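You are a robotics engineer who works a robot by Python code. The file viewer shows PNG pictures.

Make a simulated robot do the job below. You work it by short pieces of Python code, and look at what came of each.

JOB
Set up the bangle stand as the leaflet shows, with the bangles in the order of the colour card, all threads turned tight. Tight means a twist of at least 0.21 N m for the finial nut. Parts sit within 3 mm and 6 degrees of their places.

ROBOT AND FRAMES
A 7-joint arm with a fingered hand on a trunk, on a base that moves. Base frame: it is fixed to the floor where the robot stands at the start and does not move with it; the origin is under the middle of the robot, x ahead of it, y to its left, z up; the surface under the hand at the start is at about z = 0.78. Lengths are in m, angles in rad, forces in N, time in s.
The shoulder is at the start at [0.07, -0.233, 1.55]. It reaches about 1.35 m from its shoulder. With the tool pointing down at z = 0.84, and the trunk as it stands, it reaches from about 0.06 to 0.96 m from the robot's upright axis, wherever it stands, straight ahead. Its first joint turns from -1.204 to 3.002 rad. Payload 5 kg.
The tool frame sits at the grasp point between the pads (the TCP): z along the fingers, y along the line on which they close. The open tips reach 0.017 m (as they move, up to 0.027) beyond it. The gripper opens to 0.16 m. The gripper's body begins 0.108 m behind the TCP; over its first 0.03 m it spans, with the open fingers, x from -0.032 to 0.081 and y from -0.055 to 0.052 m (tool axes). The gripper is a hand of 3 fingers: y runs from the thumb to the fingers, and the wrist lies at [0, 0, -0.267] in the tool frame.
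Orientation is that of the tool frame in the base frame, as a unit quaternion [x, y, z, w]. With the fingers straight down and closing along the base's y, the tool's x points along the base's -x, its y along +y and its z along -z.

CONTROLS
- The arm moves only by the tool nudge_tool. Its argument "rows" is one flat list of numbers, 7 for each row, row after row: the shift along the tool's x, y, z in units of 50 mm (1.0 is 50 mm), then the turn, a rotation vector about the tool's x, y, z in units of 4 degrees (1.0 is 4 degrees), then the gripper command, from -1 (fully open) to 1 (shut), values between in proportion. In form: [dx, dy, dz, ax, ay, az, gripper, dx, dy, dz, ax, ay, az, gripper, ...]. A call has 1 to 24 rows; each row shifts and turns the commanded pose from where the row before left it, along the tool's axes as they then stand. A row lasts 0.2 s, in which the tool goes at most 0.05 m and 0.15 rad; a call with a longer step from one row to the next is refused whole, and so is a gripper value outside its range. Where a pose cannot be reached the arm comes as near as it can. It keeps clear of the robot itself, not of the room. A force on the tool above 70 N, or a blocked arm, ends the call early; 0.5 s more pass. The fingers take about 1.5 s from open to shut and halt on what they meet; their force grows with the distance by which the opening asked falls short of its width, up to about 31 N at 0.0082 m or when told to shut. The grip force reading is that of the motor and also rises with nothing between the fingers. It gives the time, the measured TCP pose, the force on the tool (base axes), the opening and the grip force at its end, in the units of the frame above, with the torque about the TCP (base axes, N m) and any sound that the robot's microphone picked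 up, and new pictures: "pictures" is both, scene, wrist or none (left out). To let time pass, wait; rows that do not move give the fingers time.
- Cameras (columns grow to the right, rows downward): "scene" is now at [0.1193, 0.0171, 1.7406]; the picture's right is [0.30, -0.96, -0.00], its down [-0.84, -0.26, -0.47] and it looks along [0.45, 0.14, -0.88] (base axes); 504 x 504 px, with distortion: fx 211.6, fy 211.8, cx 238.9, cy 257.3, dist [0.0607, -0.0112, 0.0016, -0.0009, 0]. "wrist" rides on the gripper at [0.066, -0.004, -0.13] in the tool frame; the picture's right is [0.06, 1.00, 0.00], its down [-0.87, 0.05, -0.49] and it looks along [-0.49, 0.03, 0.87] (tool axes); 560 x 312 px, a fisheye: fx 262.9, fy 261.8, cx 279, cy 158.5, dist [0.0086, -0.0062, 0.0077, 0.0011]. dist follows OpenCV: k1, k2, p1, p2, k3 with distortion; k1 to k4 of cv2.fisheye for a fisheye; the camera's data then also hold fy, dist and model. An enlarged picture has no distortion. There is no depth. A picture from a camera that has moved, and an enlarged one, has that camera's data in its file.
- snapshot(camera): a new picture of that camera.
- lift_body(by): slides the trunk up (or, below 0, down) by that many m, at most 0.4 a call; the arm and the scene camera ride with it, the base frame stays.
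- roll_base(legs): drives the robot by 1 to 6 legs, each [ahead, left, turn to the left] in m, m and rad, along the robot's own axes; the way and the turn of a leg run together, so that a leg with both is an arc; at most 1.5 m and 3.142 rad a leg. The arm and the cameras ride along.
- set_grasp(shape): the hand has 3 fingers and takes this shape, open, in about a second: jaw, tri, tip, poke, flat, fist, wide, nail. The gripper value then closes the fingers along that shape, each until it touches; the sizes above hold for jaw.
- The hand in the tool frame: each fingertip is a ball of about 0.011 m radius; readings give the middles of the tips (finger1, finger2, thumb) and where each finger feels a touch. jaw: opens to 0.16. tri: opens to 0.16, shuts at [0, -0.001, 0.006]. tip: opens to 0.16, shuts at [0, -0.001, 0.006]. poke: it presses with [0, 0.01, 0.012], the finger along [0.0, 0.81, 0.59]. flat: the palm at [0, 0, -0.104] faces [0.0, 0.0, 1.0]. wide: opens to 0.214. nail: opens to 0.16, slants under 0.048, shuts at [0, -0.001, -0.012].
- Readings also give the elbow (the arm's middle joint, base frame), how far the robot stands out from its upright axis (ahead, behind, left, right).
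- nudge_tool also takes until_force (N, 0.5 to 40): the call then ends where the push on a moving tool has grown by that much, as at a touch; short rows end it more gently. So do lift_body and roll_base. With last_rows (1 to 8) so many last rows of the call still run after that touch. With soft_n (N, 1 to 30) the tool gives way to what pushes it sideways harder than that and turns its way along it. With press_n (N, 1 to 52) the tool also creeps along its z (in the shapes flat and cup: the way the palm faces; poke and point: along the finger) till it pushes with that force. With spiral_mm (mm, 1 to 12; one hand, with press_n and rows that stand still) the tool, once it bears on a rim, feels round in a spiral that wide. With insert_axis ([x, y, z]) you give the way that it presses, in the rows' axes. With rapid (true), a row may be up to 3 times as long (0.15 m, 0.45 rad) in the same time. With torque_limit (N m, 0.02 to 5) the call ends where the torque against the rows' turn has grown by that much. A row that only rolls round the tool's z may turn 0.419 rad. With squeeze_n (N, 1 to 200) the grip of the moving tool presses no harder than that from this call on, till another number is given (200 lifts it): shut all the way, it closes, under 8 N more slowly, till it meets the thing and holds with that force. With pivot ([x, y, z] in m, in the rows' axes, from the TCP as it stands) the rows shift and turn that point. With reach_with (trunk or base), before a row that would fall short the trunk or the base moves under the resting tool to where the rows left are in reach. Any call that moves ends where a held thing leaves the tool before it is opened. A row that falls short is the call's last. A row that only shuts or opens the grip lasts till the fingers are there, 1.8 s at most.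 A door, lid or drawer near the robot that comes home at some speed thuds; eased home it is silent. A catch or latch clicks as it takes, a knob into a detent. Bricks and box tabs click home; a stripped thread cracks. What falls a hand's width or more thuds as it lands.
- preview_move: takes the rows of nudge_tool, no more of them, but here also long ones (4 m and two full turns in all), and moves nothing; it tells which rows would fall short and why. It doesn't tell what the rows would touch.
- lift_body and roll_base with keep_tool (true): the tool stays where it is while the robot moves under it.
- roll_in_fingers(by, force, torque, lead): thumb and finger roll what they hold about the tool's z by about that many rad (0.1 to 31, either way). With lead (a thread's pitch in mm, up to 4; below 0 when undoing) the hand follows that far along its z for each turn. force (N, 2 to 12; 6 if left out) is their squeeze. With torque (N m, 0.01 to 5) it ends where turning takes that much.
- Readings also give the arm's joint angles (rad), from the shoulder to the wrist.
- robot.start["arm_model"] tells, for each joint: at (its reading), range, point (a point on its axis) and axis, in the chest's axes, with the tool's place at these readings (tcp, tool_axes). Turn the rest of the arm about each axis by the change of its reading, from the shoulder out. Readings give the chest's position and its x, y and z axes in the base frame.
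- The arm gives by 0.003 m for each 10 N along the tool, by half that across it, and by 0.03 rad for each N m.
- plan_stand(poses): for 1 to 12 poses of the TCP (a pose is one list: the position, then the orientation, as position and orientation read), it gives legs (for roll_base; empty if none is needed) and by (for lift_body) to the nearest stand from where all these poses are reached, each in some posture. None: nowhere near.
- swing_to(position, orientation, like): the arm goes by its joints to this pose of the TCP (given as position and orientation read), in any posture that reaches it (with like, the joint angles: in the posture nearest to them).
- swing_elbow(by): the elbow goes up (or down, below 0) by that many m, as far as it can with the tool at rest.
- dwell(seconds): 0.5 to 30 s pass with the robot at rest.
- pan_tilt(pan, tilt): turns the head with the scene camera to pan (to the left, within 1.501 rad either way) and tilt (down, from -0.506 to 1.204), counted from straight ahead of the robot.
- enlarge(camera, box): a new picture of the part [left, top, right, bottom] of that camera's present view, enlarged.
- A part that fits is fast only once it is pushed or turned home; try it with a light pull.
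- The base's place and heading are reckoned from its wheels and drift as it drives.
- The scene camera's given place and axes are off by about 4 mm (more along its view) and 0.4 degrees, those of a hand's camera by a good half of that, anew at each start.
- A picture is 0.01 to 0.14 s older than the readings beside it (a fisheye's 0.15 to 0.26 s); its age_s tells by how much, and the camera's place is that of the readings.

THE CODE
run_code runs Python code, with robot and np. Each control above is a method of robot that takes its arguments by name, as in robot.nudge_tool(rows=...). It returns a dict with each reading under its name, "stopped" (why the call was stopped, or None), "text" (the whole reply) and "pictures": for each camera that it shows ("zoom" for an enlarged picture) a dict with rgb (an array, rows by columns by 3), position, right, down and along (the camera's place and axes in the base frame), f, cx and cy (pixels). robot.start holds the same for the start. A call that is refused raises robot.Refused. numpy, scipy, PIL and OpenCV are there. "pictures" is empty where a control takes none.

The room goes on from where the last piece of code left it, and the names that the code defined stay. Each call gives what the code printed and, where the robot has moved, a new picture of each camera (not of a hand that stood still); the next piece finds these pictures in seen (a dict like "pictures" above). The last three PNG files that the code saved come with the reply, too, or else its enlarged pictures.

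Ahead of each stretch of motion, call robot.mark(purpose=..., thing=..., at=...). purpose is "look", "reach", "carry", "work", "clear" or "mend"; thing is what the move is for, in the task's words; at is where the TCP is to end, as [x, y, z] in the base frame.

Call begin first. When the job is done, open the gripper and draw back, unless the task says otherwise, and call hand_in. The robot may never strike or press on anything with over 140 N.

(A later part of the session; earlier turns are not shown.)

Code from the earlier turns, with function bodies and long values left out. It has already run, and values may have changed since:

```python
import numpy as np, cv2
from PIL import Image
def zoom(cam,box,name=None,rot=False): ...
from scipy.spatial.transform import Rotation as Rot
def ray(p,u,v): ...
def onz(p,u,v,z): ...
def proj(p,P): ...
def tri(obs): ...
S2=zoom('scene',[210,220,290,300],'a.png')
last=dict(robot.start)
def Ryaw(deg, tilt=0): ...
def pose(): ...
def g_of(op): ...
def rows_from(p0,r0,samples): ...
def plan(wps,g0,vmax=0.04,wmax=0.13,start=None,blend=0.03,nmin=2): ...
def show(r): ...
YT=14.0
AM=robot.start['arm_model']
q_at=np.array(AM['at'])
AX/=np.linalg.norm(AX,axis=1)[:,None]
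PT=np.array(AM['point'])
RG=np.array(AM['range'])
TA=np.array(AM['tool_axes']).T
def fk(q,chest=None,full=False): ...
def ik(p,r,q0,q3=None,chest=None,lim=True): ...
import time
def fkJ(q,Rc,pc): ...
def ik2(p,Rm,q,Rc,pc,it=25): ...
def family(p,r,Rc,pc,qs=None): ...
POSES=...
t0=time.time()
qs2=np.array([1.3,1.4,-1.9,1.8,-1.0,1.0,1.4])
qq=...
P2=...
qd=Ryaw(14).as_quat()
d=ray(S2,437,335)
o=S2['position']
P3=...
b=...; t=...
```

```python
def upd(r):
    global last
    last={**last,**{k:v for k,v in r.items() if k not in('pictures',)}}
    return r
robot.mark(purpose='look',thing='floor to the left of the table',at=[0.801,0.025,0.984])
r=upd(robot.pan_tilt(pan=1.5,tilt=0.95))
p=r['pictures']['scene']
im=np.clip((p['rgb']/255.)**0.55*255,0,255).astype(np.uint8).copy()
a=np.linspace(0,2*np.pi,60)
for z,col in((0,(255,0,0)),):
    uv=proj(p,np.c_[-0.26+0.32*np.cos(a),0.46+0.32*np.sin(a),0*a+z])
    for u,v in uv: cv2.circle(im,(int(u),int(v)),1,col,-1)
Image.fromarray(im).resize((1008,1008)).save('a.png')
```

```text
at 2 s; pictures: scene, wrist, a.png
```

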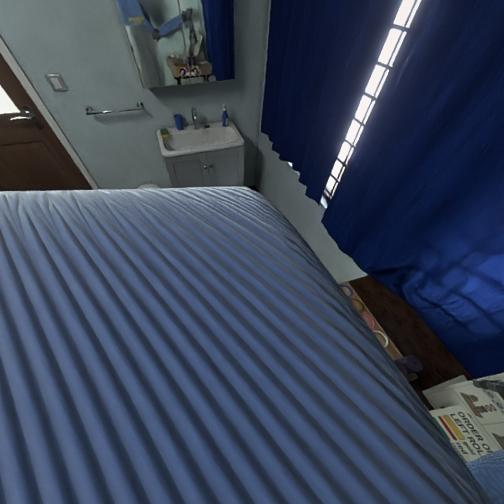

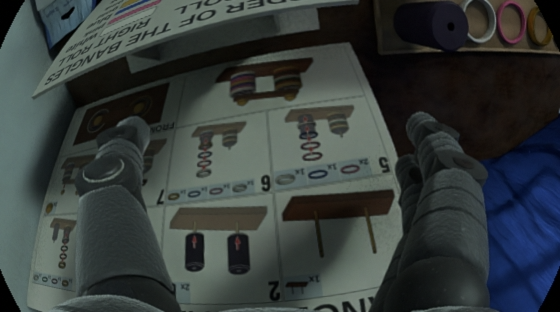

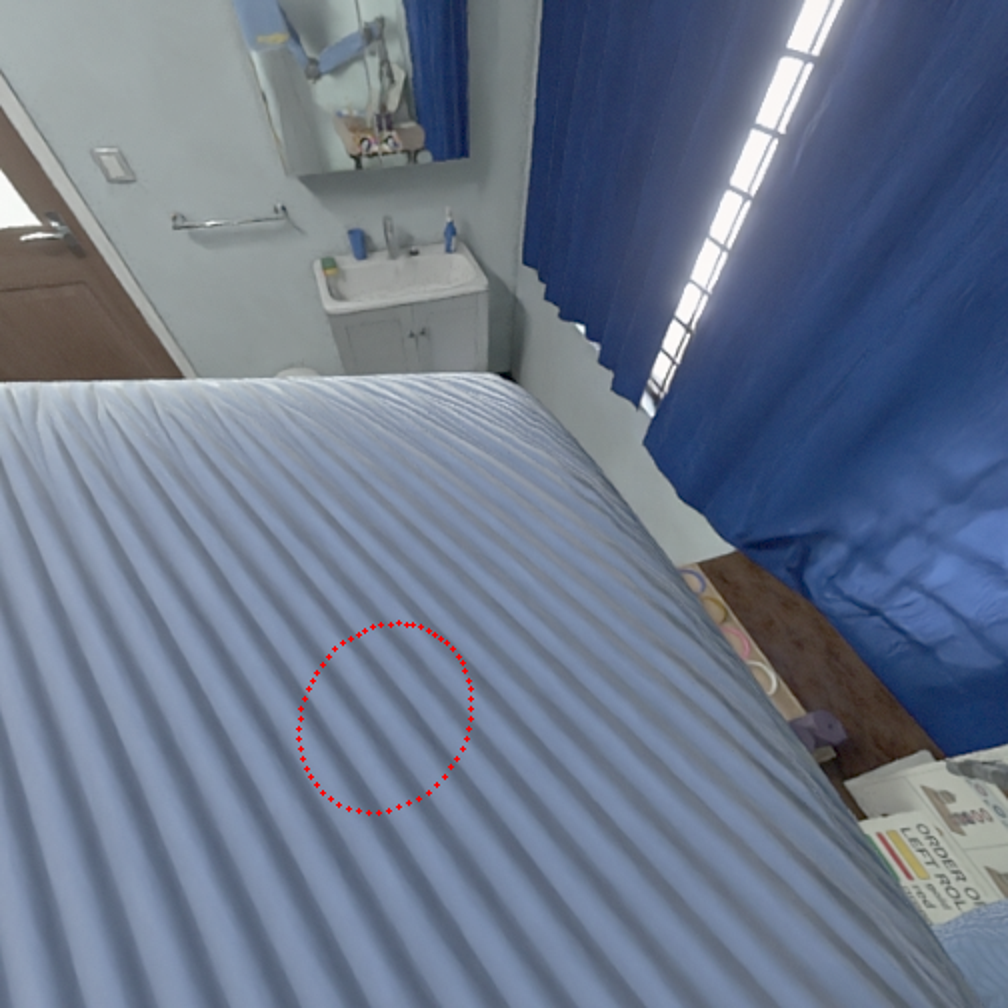

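```python
z=zoom('scene',[110,0,240,100],'a.png')
print(p['position'],onz(p,254,186,0),onz(p,200,150,0.85),onz(p,148,186,0.3),onz(p,95,188,0))
z=zoom('scene',[120,160,190,200],'b.png')
```

```text
[0.0623 0.0711 1.7498] [0.4325 2.4775 0.    ] [-0.1293  1.8024  0.85  ] [-0.7885  2.1436  0.3   ] [-1.6212  2.5645  0.    ]
at 2 s; pictures: a.png, b.png
```

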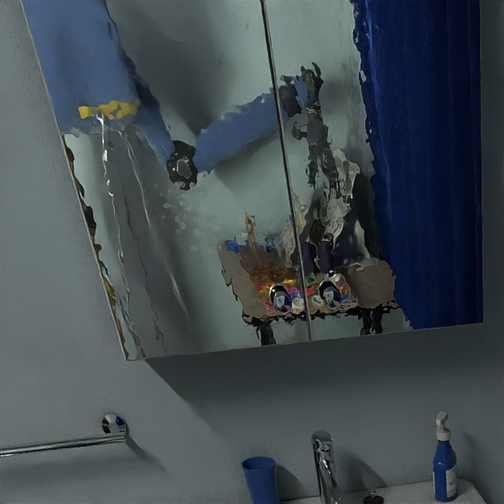

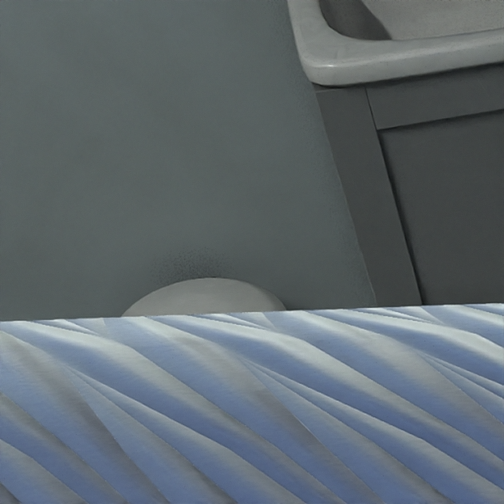

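```python
robot.mark(purpose='reach',thing='stand for setting up the bangle stand',at=[0.541,0.485,0.984])
r=upd(robot.pan_tilt(pan=-0.4,tilt=0.9))
Sa=r['pictures']['scene']
Sa1=zoom('scene',[150,200,300,350],'a.png')
r=upd(robot.roll_base(legs=[[-0.26,0.46,0.0]]))
print(r['text'])
```

```text
time: 7.6
position: [0.5406, 0.4688, 0.9837]
orientation: [0.006, 1.0, 0.001, -0.001]
ft_force: [0.0, -0.2, 0.7]
ft_torque: [-0.01, -0.01, 0.04]
opening: 0.1599
grasp_force: 0.1
shape: jaw
fingertips: [[0.0147, 0.0898, 0.0063], [-0.0156, 0.0891, 0.0061], [-0.0001, -0.0925, 0.0048]]
joint angles: [0.433, -0.188, -0.243, 1.546, -0.15, -2.016, -1.136]
elbow: [0.0723, 0.3263, 1.0667]
trunk travel left (down, up): [-0.94, 0.0]
robot x, y, heading: [-0.2651, 0.451, -0.01]
stands out: [0.862, 0.28, 0.28, 0.316]
chest position: [-0.2544, 0.4523, 1.549]
chest axes: [[0.9999, -0.0133, -0.0037], [0.0133, 0.9999, 0.0009], [0.0036, -0.001, 1.0]]
head pan, tilt: [-0.398, 0.902]
at 8 s; pictures: scene, wrist, a.png
```

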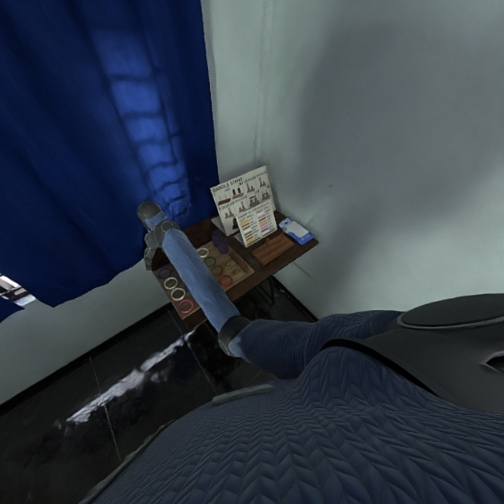

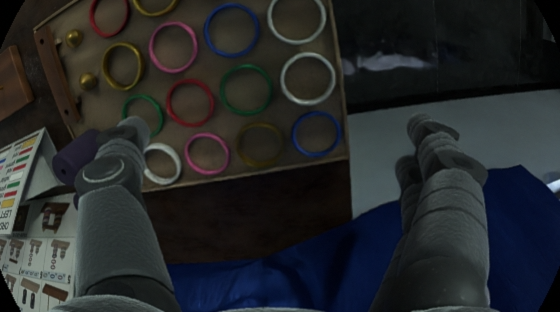

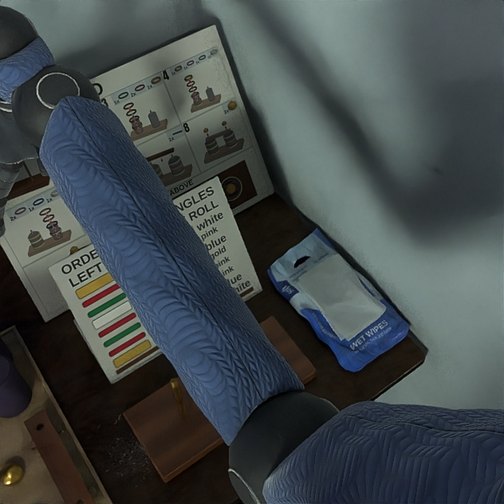

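```python
def zoom2(cam,box,name=None,scale=2,gamma=0.8,rot=False):
    p=robot.enlarge(camera=cam,box=box)['pictures']['zoom']
    if name:
        im=np.clip((p['rgb']/255.)**gamma*255,0,255).astype(np.uint8)
        if rot: im=np.ascontiguousarray(im[::-1,::-1])
        im=cv2.resize(im,None,fx=scale,fy=scale,interpolation=cv2.INTER_CUBIC)
        Image.fromarray(im).save(name)
    return p
B0=dict(seen)
B1=zoom2('scene',[205,163,289,247],'a.png')
B2=zoom2('scene',[222,195,306,279],'b.png')
B3=zoom2('scene',[230,200,282,252],'c.png')
```

```text
at 8 s; pictures: a.png, b.png, c.png
```

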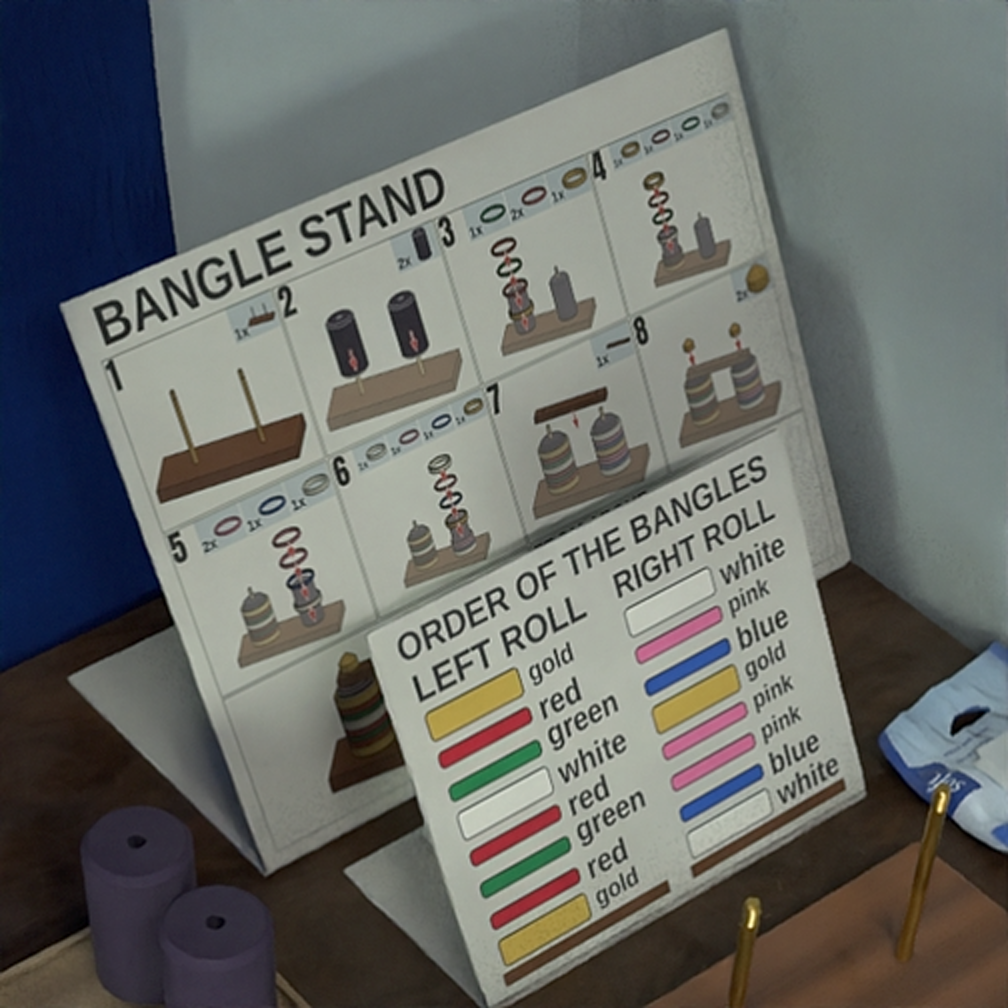

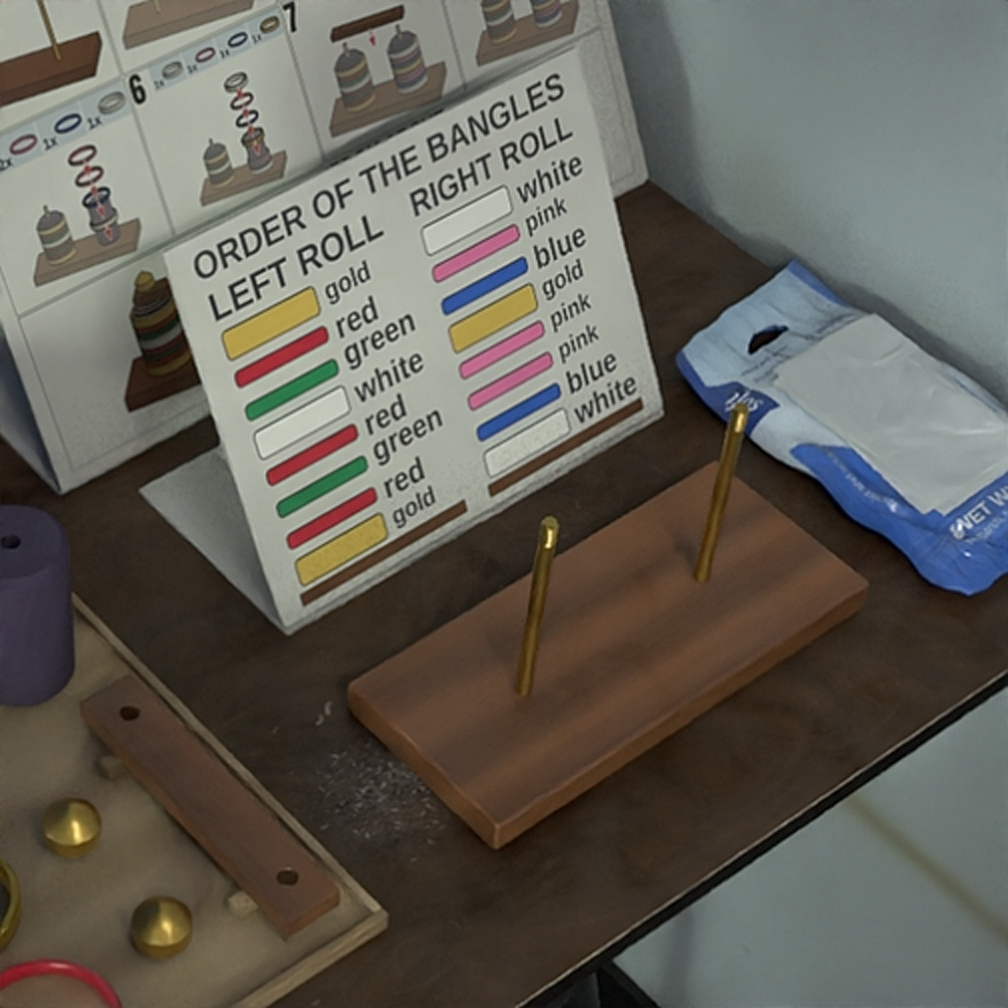

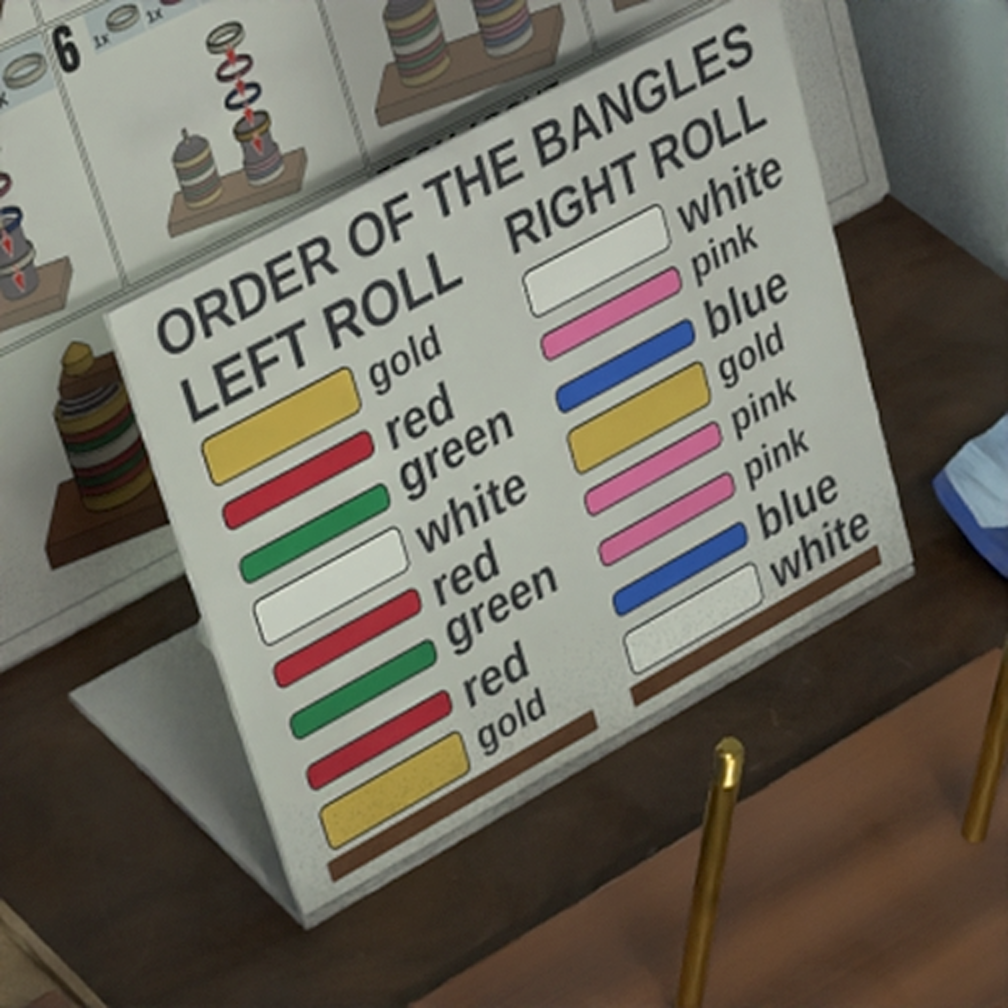

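```python
W1=B0['wrist']
print({a:b for a,b in W1.items() if a!='rgb'})
W1a=zoom2('wrist',[160,0,350,190],'a.png')
W1b=zoom2('wrist',[0,10,150,200],'b.png')
W1c=zoom2('wrist',[215,30,345,160],'c.png')
print(W1a['f'],W1b['f'],W1c['f'])
```

```text
{'position': array([0.4736, 0.4653, 1.1156]), 'right': array([-0.0493,  0.9988,  0.0019]), 'down': array([0.8702, 0.042 , 0.4911]), 'along': array([ 0.4903,  0.0258, -0.8712]), 'f': 262.9, 'cx': 279.0, 'cy': 158.5, 'fy': 261.8, 'dist': array([ 0.0086, -0.0062,  0.0077,  0.0011]), 'model': 'fisheye', 'age_s': 0.171}
636.6 232.7 1015.0
at 8 s; pictures: a.png, b.png, c.png
```

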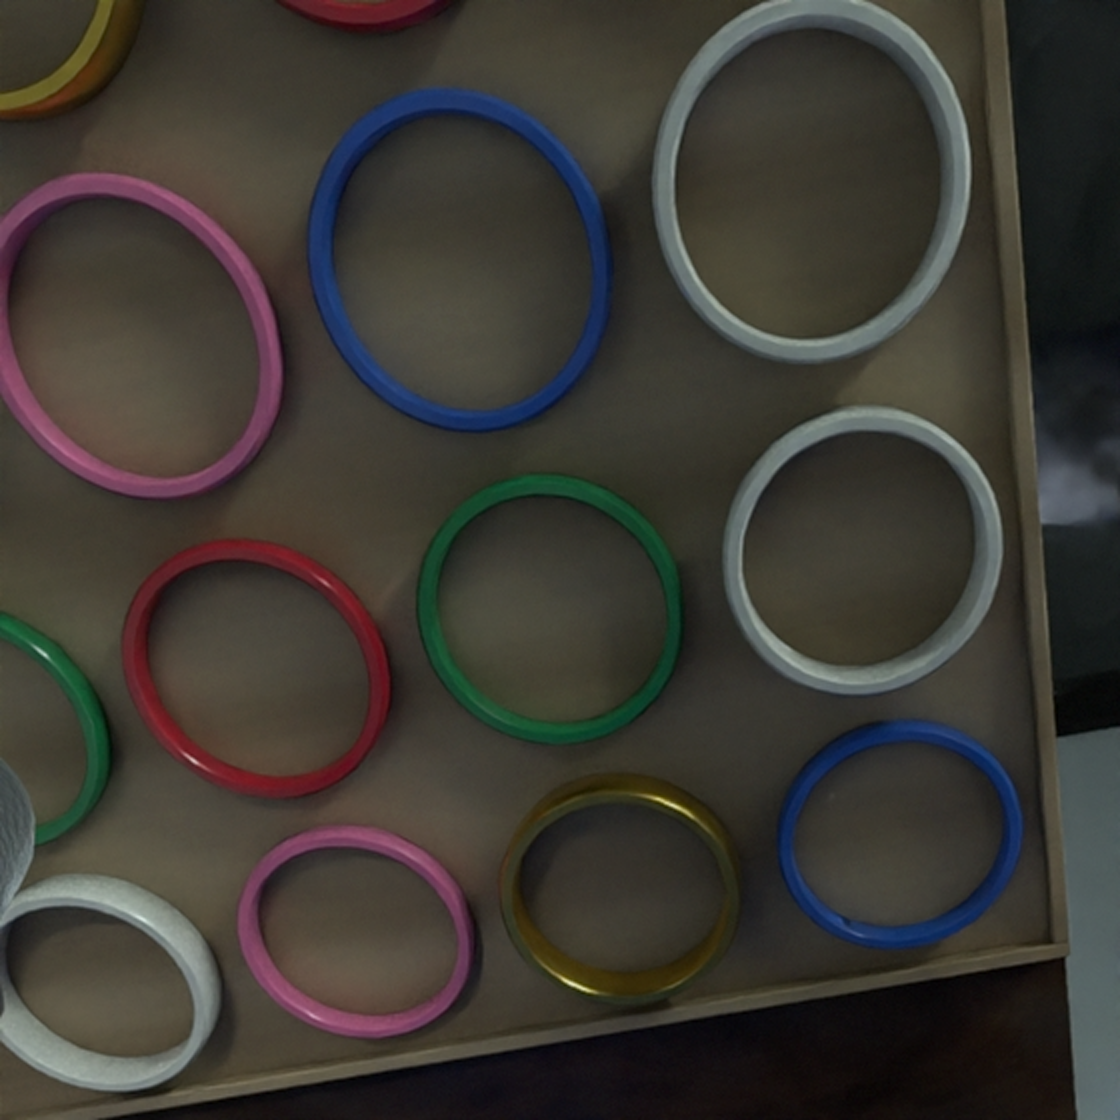

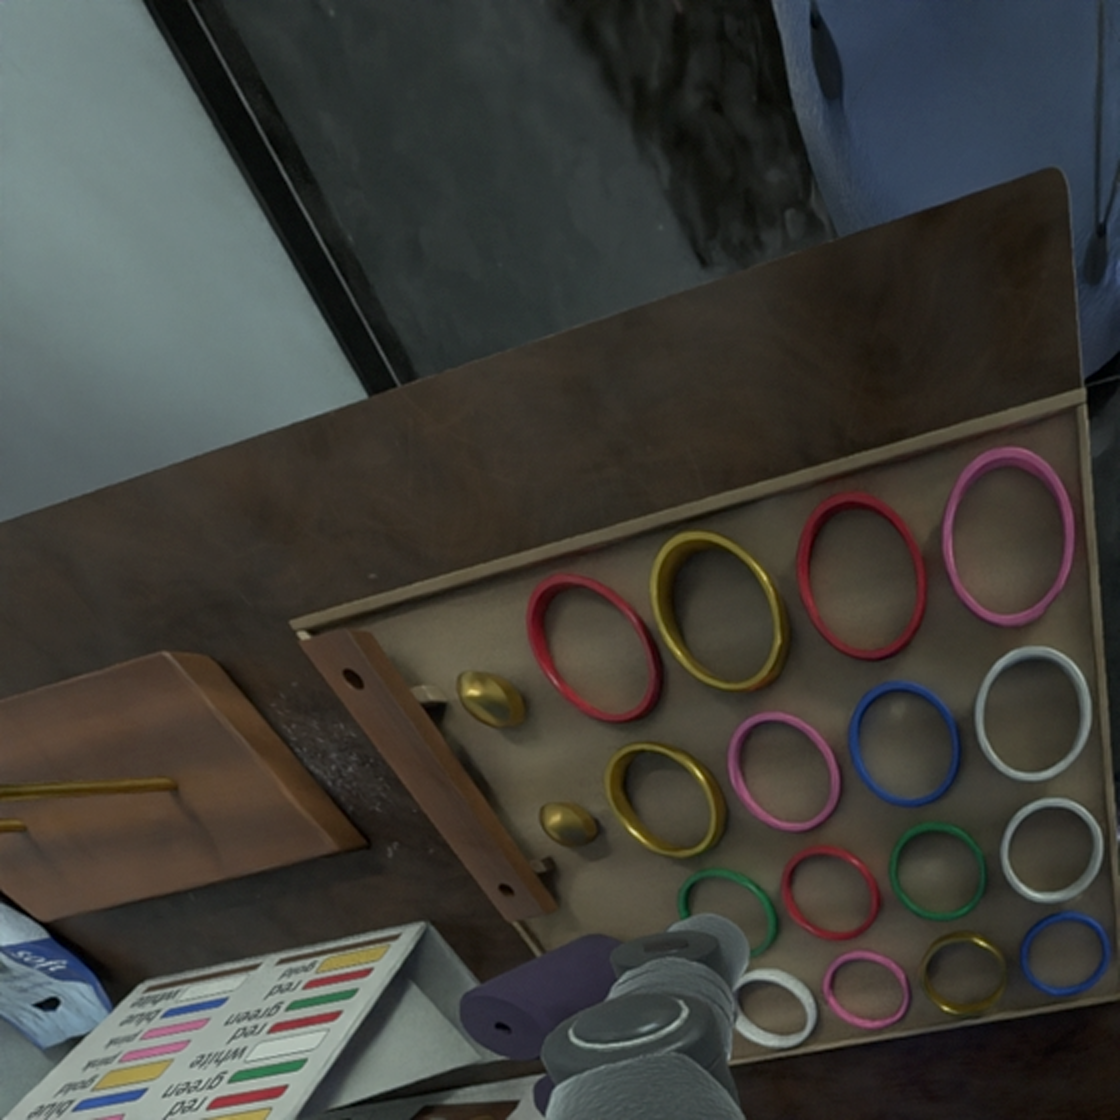

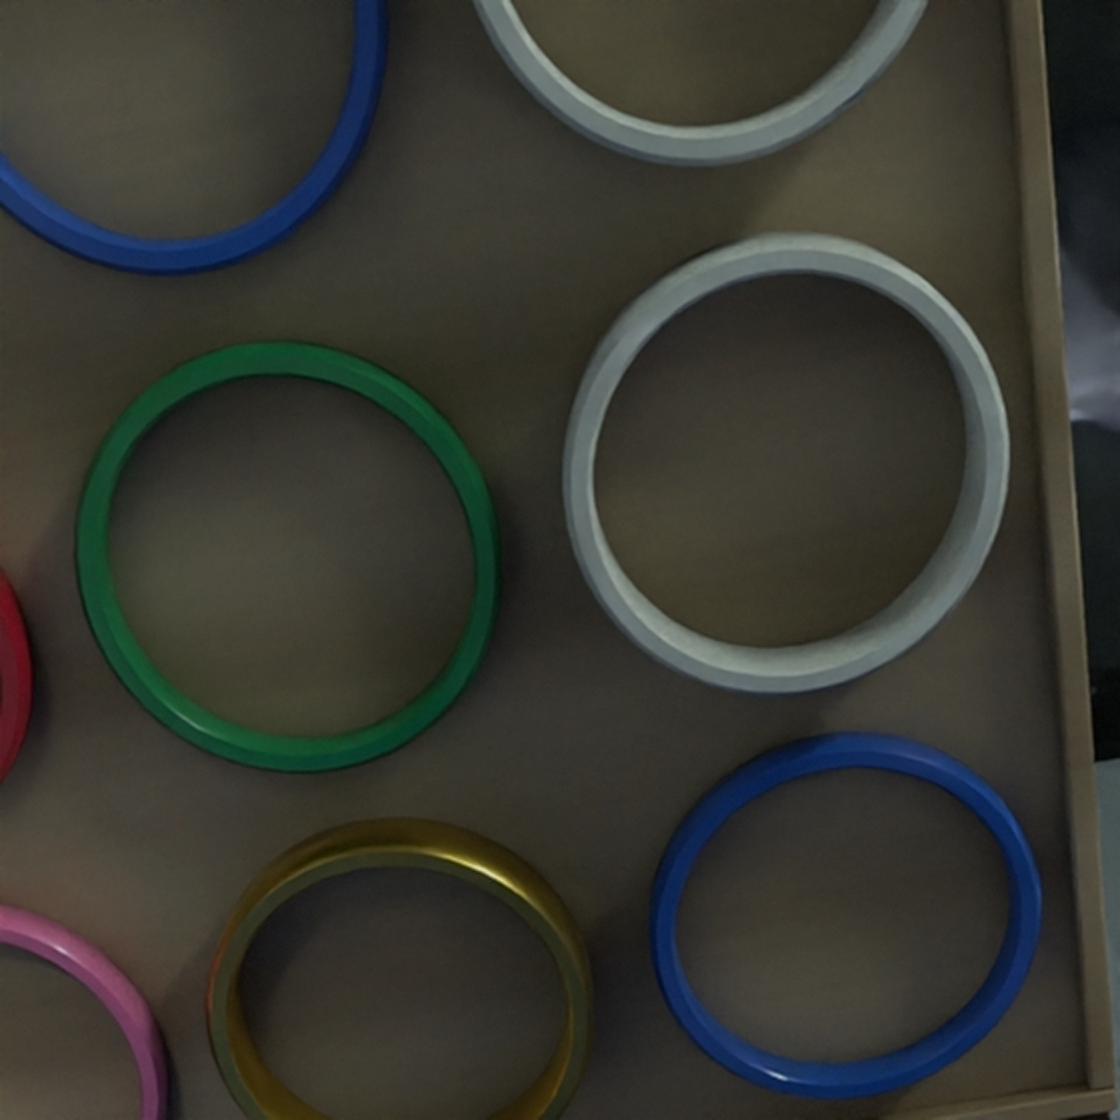

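```python
def h(U,V,s=2): return ((U+.5)/s-.5,(V+.5)/s-.5)
print('near roll',tri([(B1,*h(215,922)),(W1b,*h(502,1026))]))
print('bar far',tri([(B2,*h(129,713)),(W1b,*h(506,890))]))
print('bar near',tri([(B2,*h(287,877)),(W1b,*h(353,679))]))
print('rodL bottom',tri([(B2,*h(523,691)),(W1b,*h(174,785))]))
print('rodR bottom',tri([(B2,*h(703,578)),(W1b,*h(23,826))]))
print('tray corner',tri([(B2,*h(386,913)),(W1b,*h(290,622))]))
print('card corner',tri([(B2,*h(288,634)),(W1b,*h(427,923))]))
print('base corner bottom',tri([(B2,*h(350,709)),(W1b,*h(368,847))]))
print('far roll',onz(B1,*h(137,842),0.871),onz(B1,*h(215,922),0.871))
print('rod tops',onz(B2,*h(549,522),0.911),onz(B2,*h(740,410),0.911))
for nm,(U,V) in dict(gL=(418,605),gR=(683,610),gLi=(440,605),gRi=(662,610)).items(): print(nm,onz(W1a,*h(U,V),0.789))
```

```text
near roll (array([0.6367, 0.1814, 0.8847]), [0.00023477708077921617, 0.0002347770807794124])
bar far (array([0.5762, 0.149 , 0.8139]), [0.0015049687874279698, 0.001504968787427942])
bar near (array([0.4627, 0.1185, 0.8108]), [0.0022022049933801907, 0.0022022049933801487])
rodL bottom (array([ 0.5229, -0.0346,  0.8018]), [0.0022941343557643726, 0.0022941343557641666])
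rodR bottom (array([ 0.5527, -0.1524,  0.8004]), [0.0022338094358535076, 0.0022338094358536334])
tray corner (array([0.4374, 0.0799, 0.793 ]), [0.002030589463347168, 0.0020305894633471547])
card corner (array([0.6144, 0.0479, 0.7843]), [0.0019778164474154366, 0.001977816447415333])
base corner bottom (array([0.5589, 0.0399, 0.7849]), [0.0029488928295154557, 0.0029488928295153503])
far roll [0.7133 0.1934 0.871 ] [0.6492 0.1776 0.871 ]
rod tops [ 0.5278 -0.0382  0.911 ] [ 0.5553 -0.1543  0.911 ]
gL [0.5588 0.3942 0.789 ]
gR [0.5567 0.4617 0.789 ]
gLi [0.5585 0.3998 0.789 ]
gRi [0.557  0.4563 0.789 ]
at 8 s; pictures: none, as the robot has not moved
```

```python
sm=plan([([0.640,0.179,0.93],Ryaw(YT),g_of(0.085))],-1)
print(len(sm),robot.preview_move(rows=rows_from(*pose(),sm))['text'])
for zc in (0.96,0.98):
    sm2=[(np.array([0.640,0.179,0.93]),Ryaw(14),0),(np.array([0.640,0.179,0.83]),Ryaw(14),0),(np.array([0.63,0.16,0.93]),Ryaw(14),0),(np.array([0.525,-0.036,zc]),Ryaw(-20),0),(np.array([0.555,-0.153,zc]),Ryaw(-20),0)]
    print(zc,robot.preview_move(rows=rows_from(*pose(),sm2))['text'])
```

```text
10 every row is in reach
fingertips at the last pose, as now bent (base frame): [[0.602, 0.263, 0.926], [0.631, 0.27, 0.926], [0.661, 0.09, 0.927]]
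0.96 every row is in reach
fingertips at the last pose, as now bent (base frame): [[0.57, -0.063, 0.956], [0.598, -0.073, 0.956], [0.522, -0.239, 0.957]]
0.98 would fall short: row 4 (row 4: joint 6 at its end (1 is at the shoulder); short by 0.006 m and 0.017 rad; another posture of the arm reaches the last pose; with reach_with the robot looks for a place from which the rows are in reach)
fingertips at the last pose, as now bent (base frame): [[0.57, -0.063, 0.976], [0.598, -0.073, 0.976], [0.522, -0.239, 0.977]]
at 8 s; pictures: scene, wrist
```

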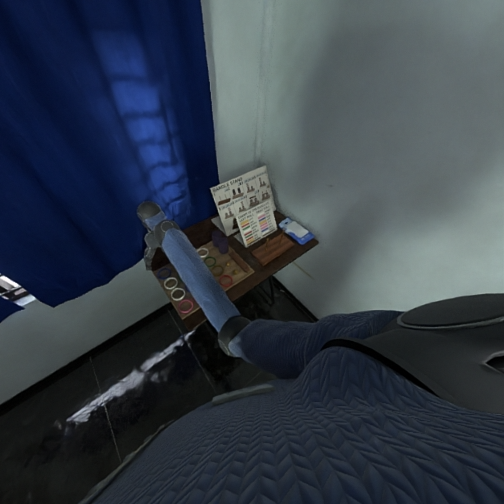

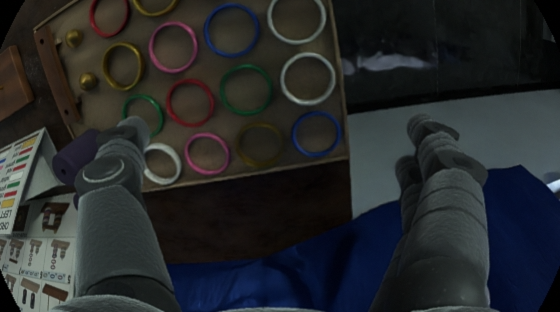

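```python
import pickle
VIEWS={}
def keep(name,p):
    p=dict(p);p['tcp']=np.array(last['position']);p['quat']=np.array(last['orientation']);p['q']=np.array(last['joint angles']);VIEWS[name]=p;return p
for n in ['W1a','W1b','W1c','B1','B2','B3']: globals()[n]=keep(n,globals()[n])
W1=keep('W1',robot.snapshot(camera='wrist')['pictures']['wrist'])
W1d=keep('W1d',zoom2('wrist',[30,15,130,125]))
W1e=keep('W1e',zoom2('wrist',[80,0,260,190]))
W1f=keep('W1f',zoom2('wrist',[50,110,130,200]))
B4=keep('B4',zoom2('scene',[250,215,305,270]))
B5=keep('B5',zoom2('scene',[190,220,260,290]))
def run(sm,**kw):
    global cmd
    rows=rows_from(*pose(),sm)
    r=upd(robot.nudge_tool(rows=rows,**kw))
    p,R=pose()
    print('t',r['time'],'stop',r['stopped'],'pos',p,'err',((p-sm[-1][0])*1000).round(1),'rot',np.degrees((R*sm[-1][1].inv()).as_rotvec()).round(2),'F',r['ft_force'],'T',r['ft_torque'],'op',r['opening'],'gf',r['grasp_force'])
    return r
robot.mark(purpose='reach',thing='first velvet roll',at=[0.640,0.179,0.93])
r=run(sm)
print(r['text'])
```

```text
t 10.6 stop None pos [0.637  0.1811 0.9317] err [-3.   2.1  1.7] rot [-0.23 -0.03 -0.22] F [-0.2, 0.3, -0.7] T [0.01, -0.02, 0.01] op 0.0843 gf 0.0
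time: 10.6
position: [0.637, 0.1811, 0.9317]
orientation: [-0.12, 0.993, -0.002, 0.0]
ft_force: [-0.2, 0.3, -0.7]
ft_torque: [0.01, -0.02, 0.01]
opening: 0.0843
grasp_force: 0.0
shape: jaw
fingertips: [[0.015, 0.0523, 0.0065], [-0.0151, 0.0516, 0.0076], [0.0007, -0.0536, 0.0052]]
joint angles: [0.546, -0.026, 0.147, 1.321, -0.358, -1.873, -1.597]
elbow: [0.1315, 0.2259, 1.0921]
joints allow a turn about the tool's z of: [5.76, -1.92]
trunk travel left (down, up): [-0.94, 0.0]
robot x, y, heading: [-0.265, 0.4508, -0.01]
stands out: [0.955, 0.28, 0.28, 0.355]
chest position: [-0.2531, 0.4487, 1.5484]
chest axes: [[0.9999, -0.0134, -0.0046], [0.0134, 0.9999, 0.0026], [0.0045, -0.0026, 1.0]]
head pan, tilt: [-0.398, 0.902]
at 11 s; pictures: scene, wrist, 039_zoom.png, 040_zoom.png, 041_zoom.png
```

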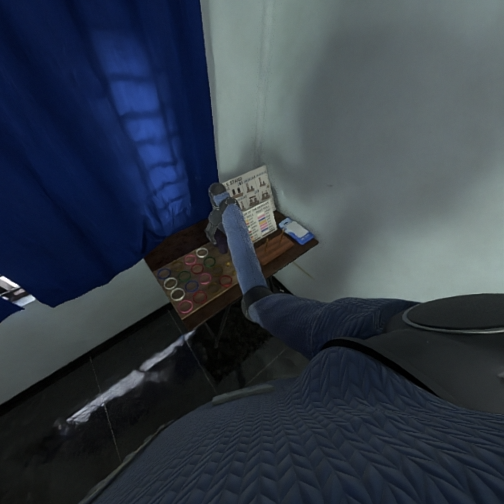

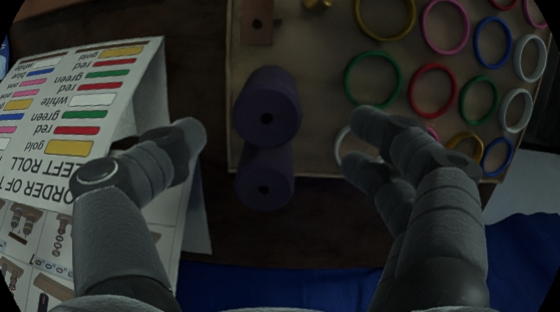

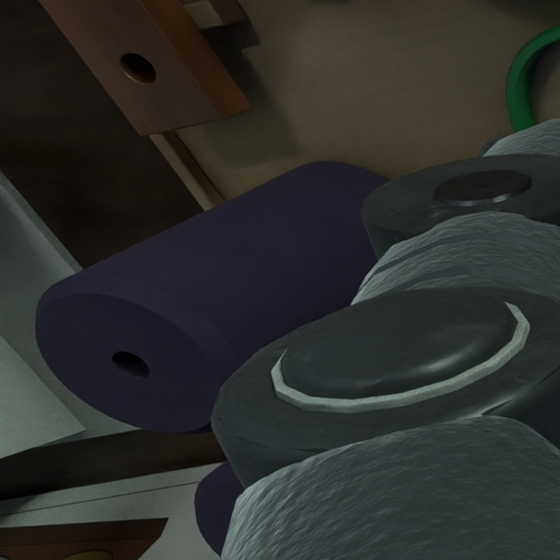

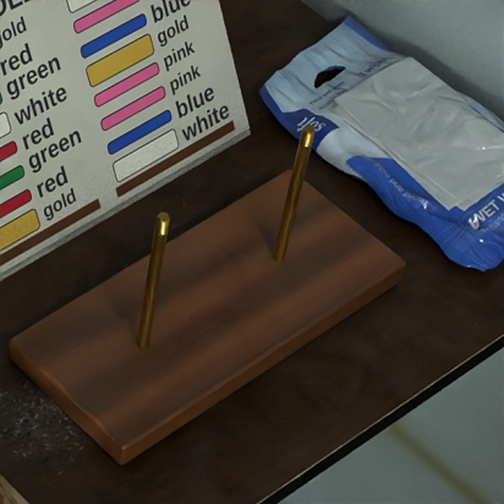

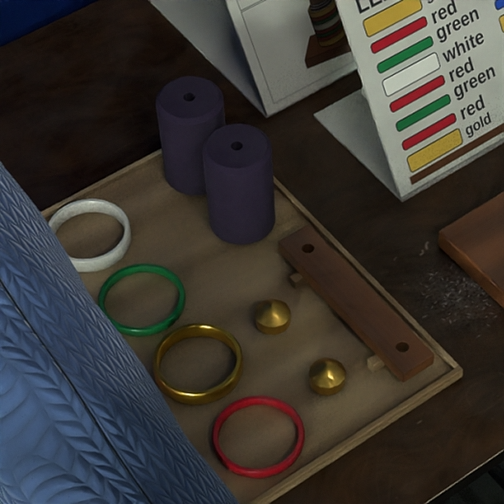

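```python
W2=keep('W2',seen['wrist'])
W2a=keep('W2a',zoom2('wrist',[190,50,350,215],'a.png',gamma=0.6))
W2b=keep('W2b',zoom2('wrist',[20,0,200,100],'b.png',gamma=0.6))
W2c=keep('W2c',zoom2('wrist',[225,0,420,130],'c.png',gamma=0.6))
def tips_base(r=None):
    r=r or last
    return Rot.from_quat(r['orientation']).apply(np.array(r['fingertips']))+np.array(r['position'])
print(proj(W2,tips_base()))
print(proj(W2b,[[0.5255,-0.036,0.911],[0.555,-0.153,0.911]])*2)
```

```text
[[371.3484 127.7755]
 [359.359  170.7869]
 [187.828  140.4517]]
[[  -26.0874    41.1504]
 [-1007.5092   -57.2249]]
at 11 s; pictures: a.png, b.png, c.png
```

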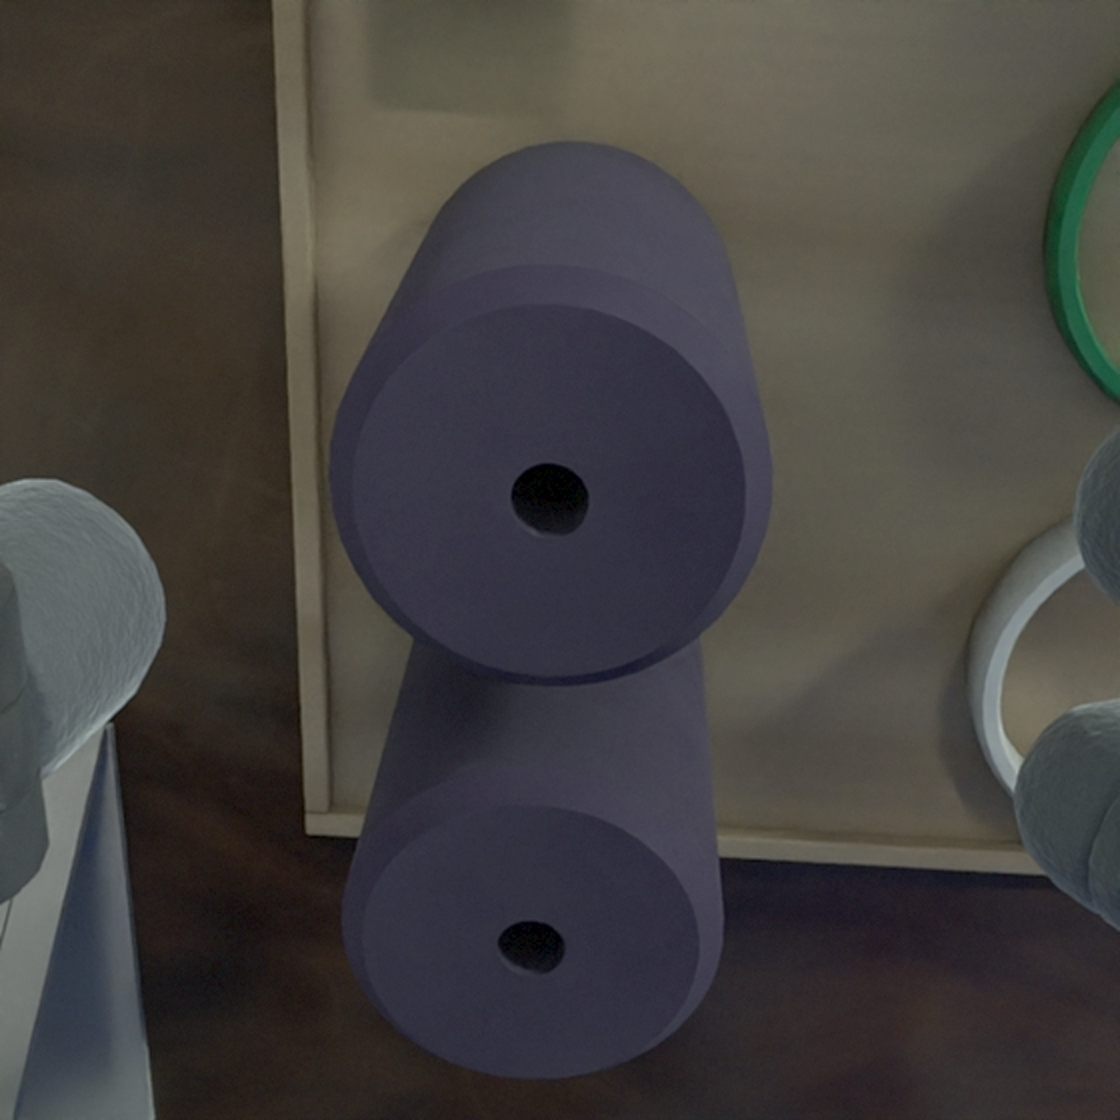

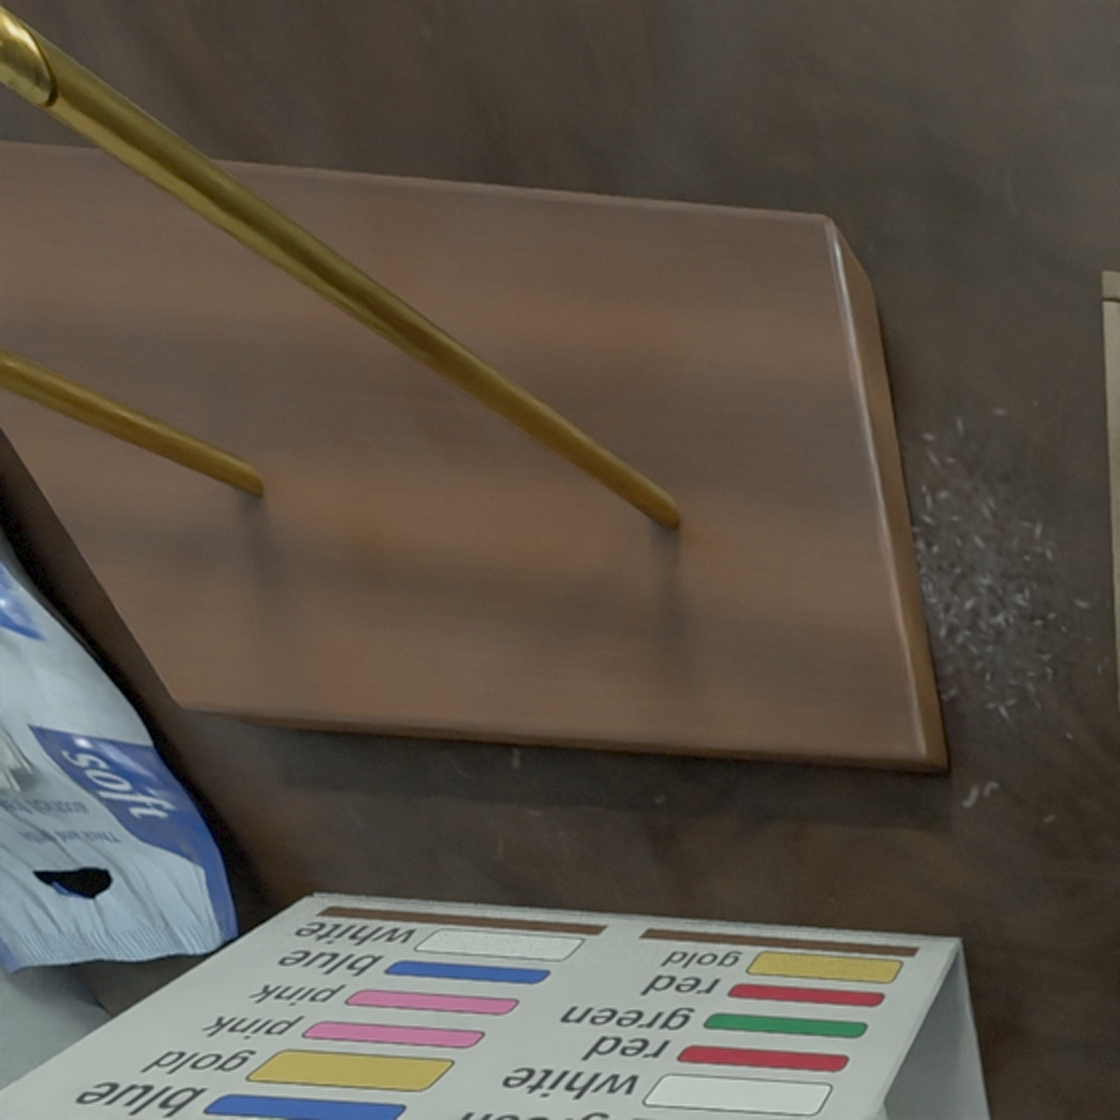

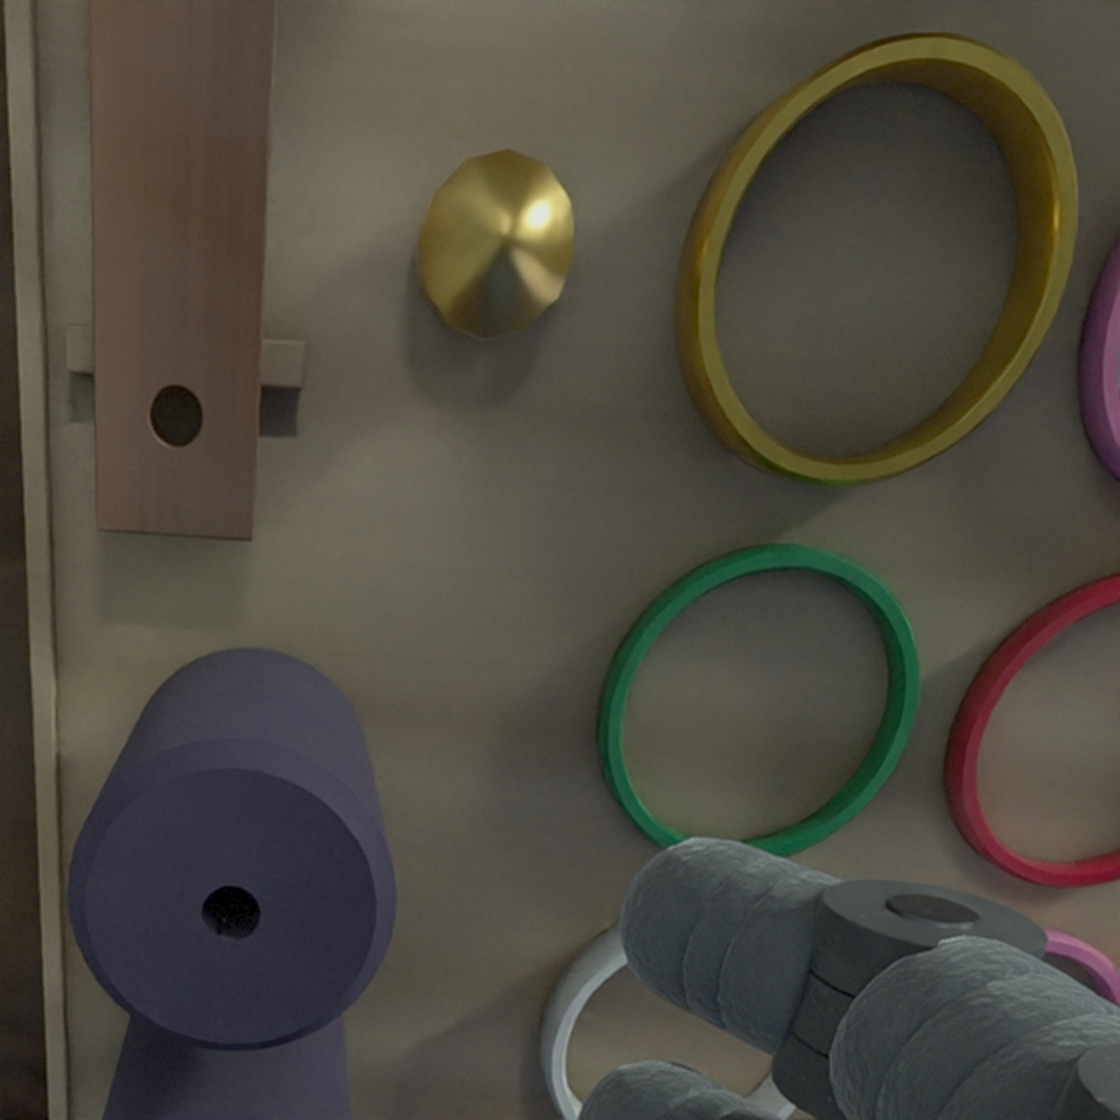

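```python
W2d=keep('W2d',zoom2('wrist',[20,0,130,160],'a.png',gamma=0.6))
W2e=keep('W2e',zoom2('wrist',[150,0,500,20],'b.png',gamma=0.6))
W2f=keep('W2f',zoom2('wrist',[165,90,400,200],'c.png',gamma=0.6))
print([ (v['f'],v['cx'],v['cy']) for v in (W2d,W2e,W2f)])
```

```text
[(260.1, 557.5, 557.5), (287.4, 177.3, 502.3), (570.8, 270.2, 313.0)]
at 11 s; pictures: a.png, b.png, c.png
```

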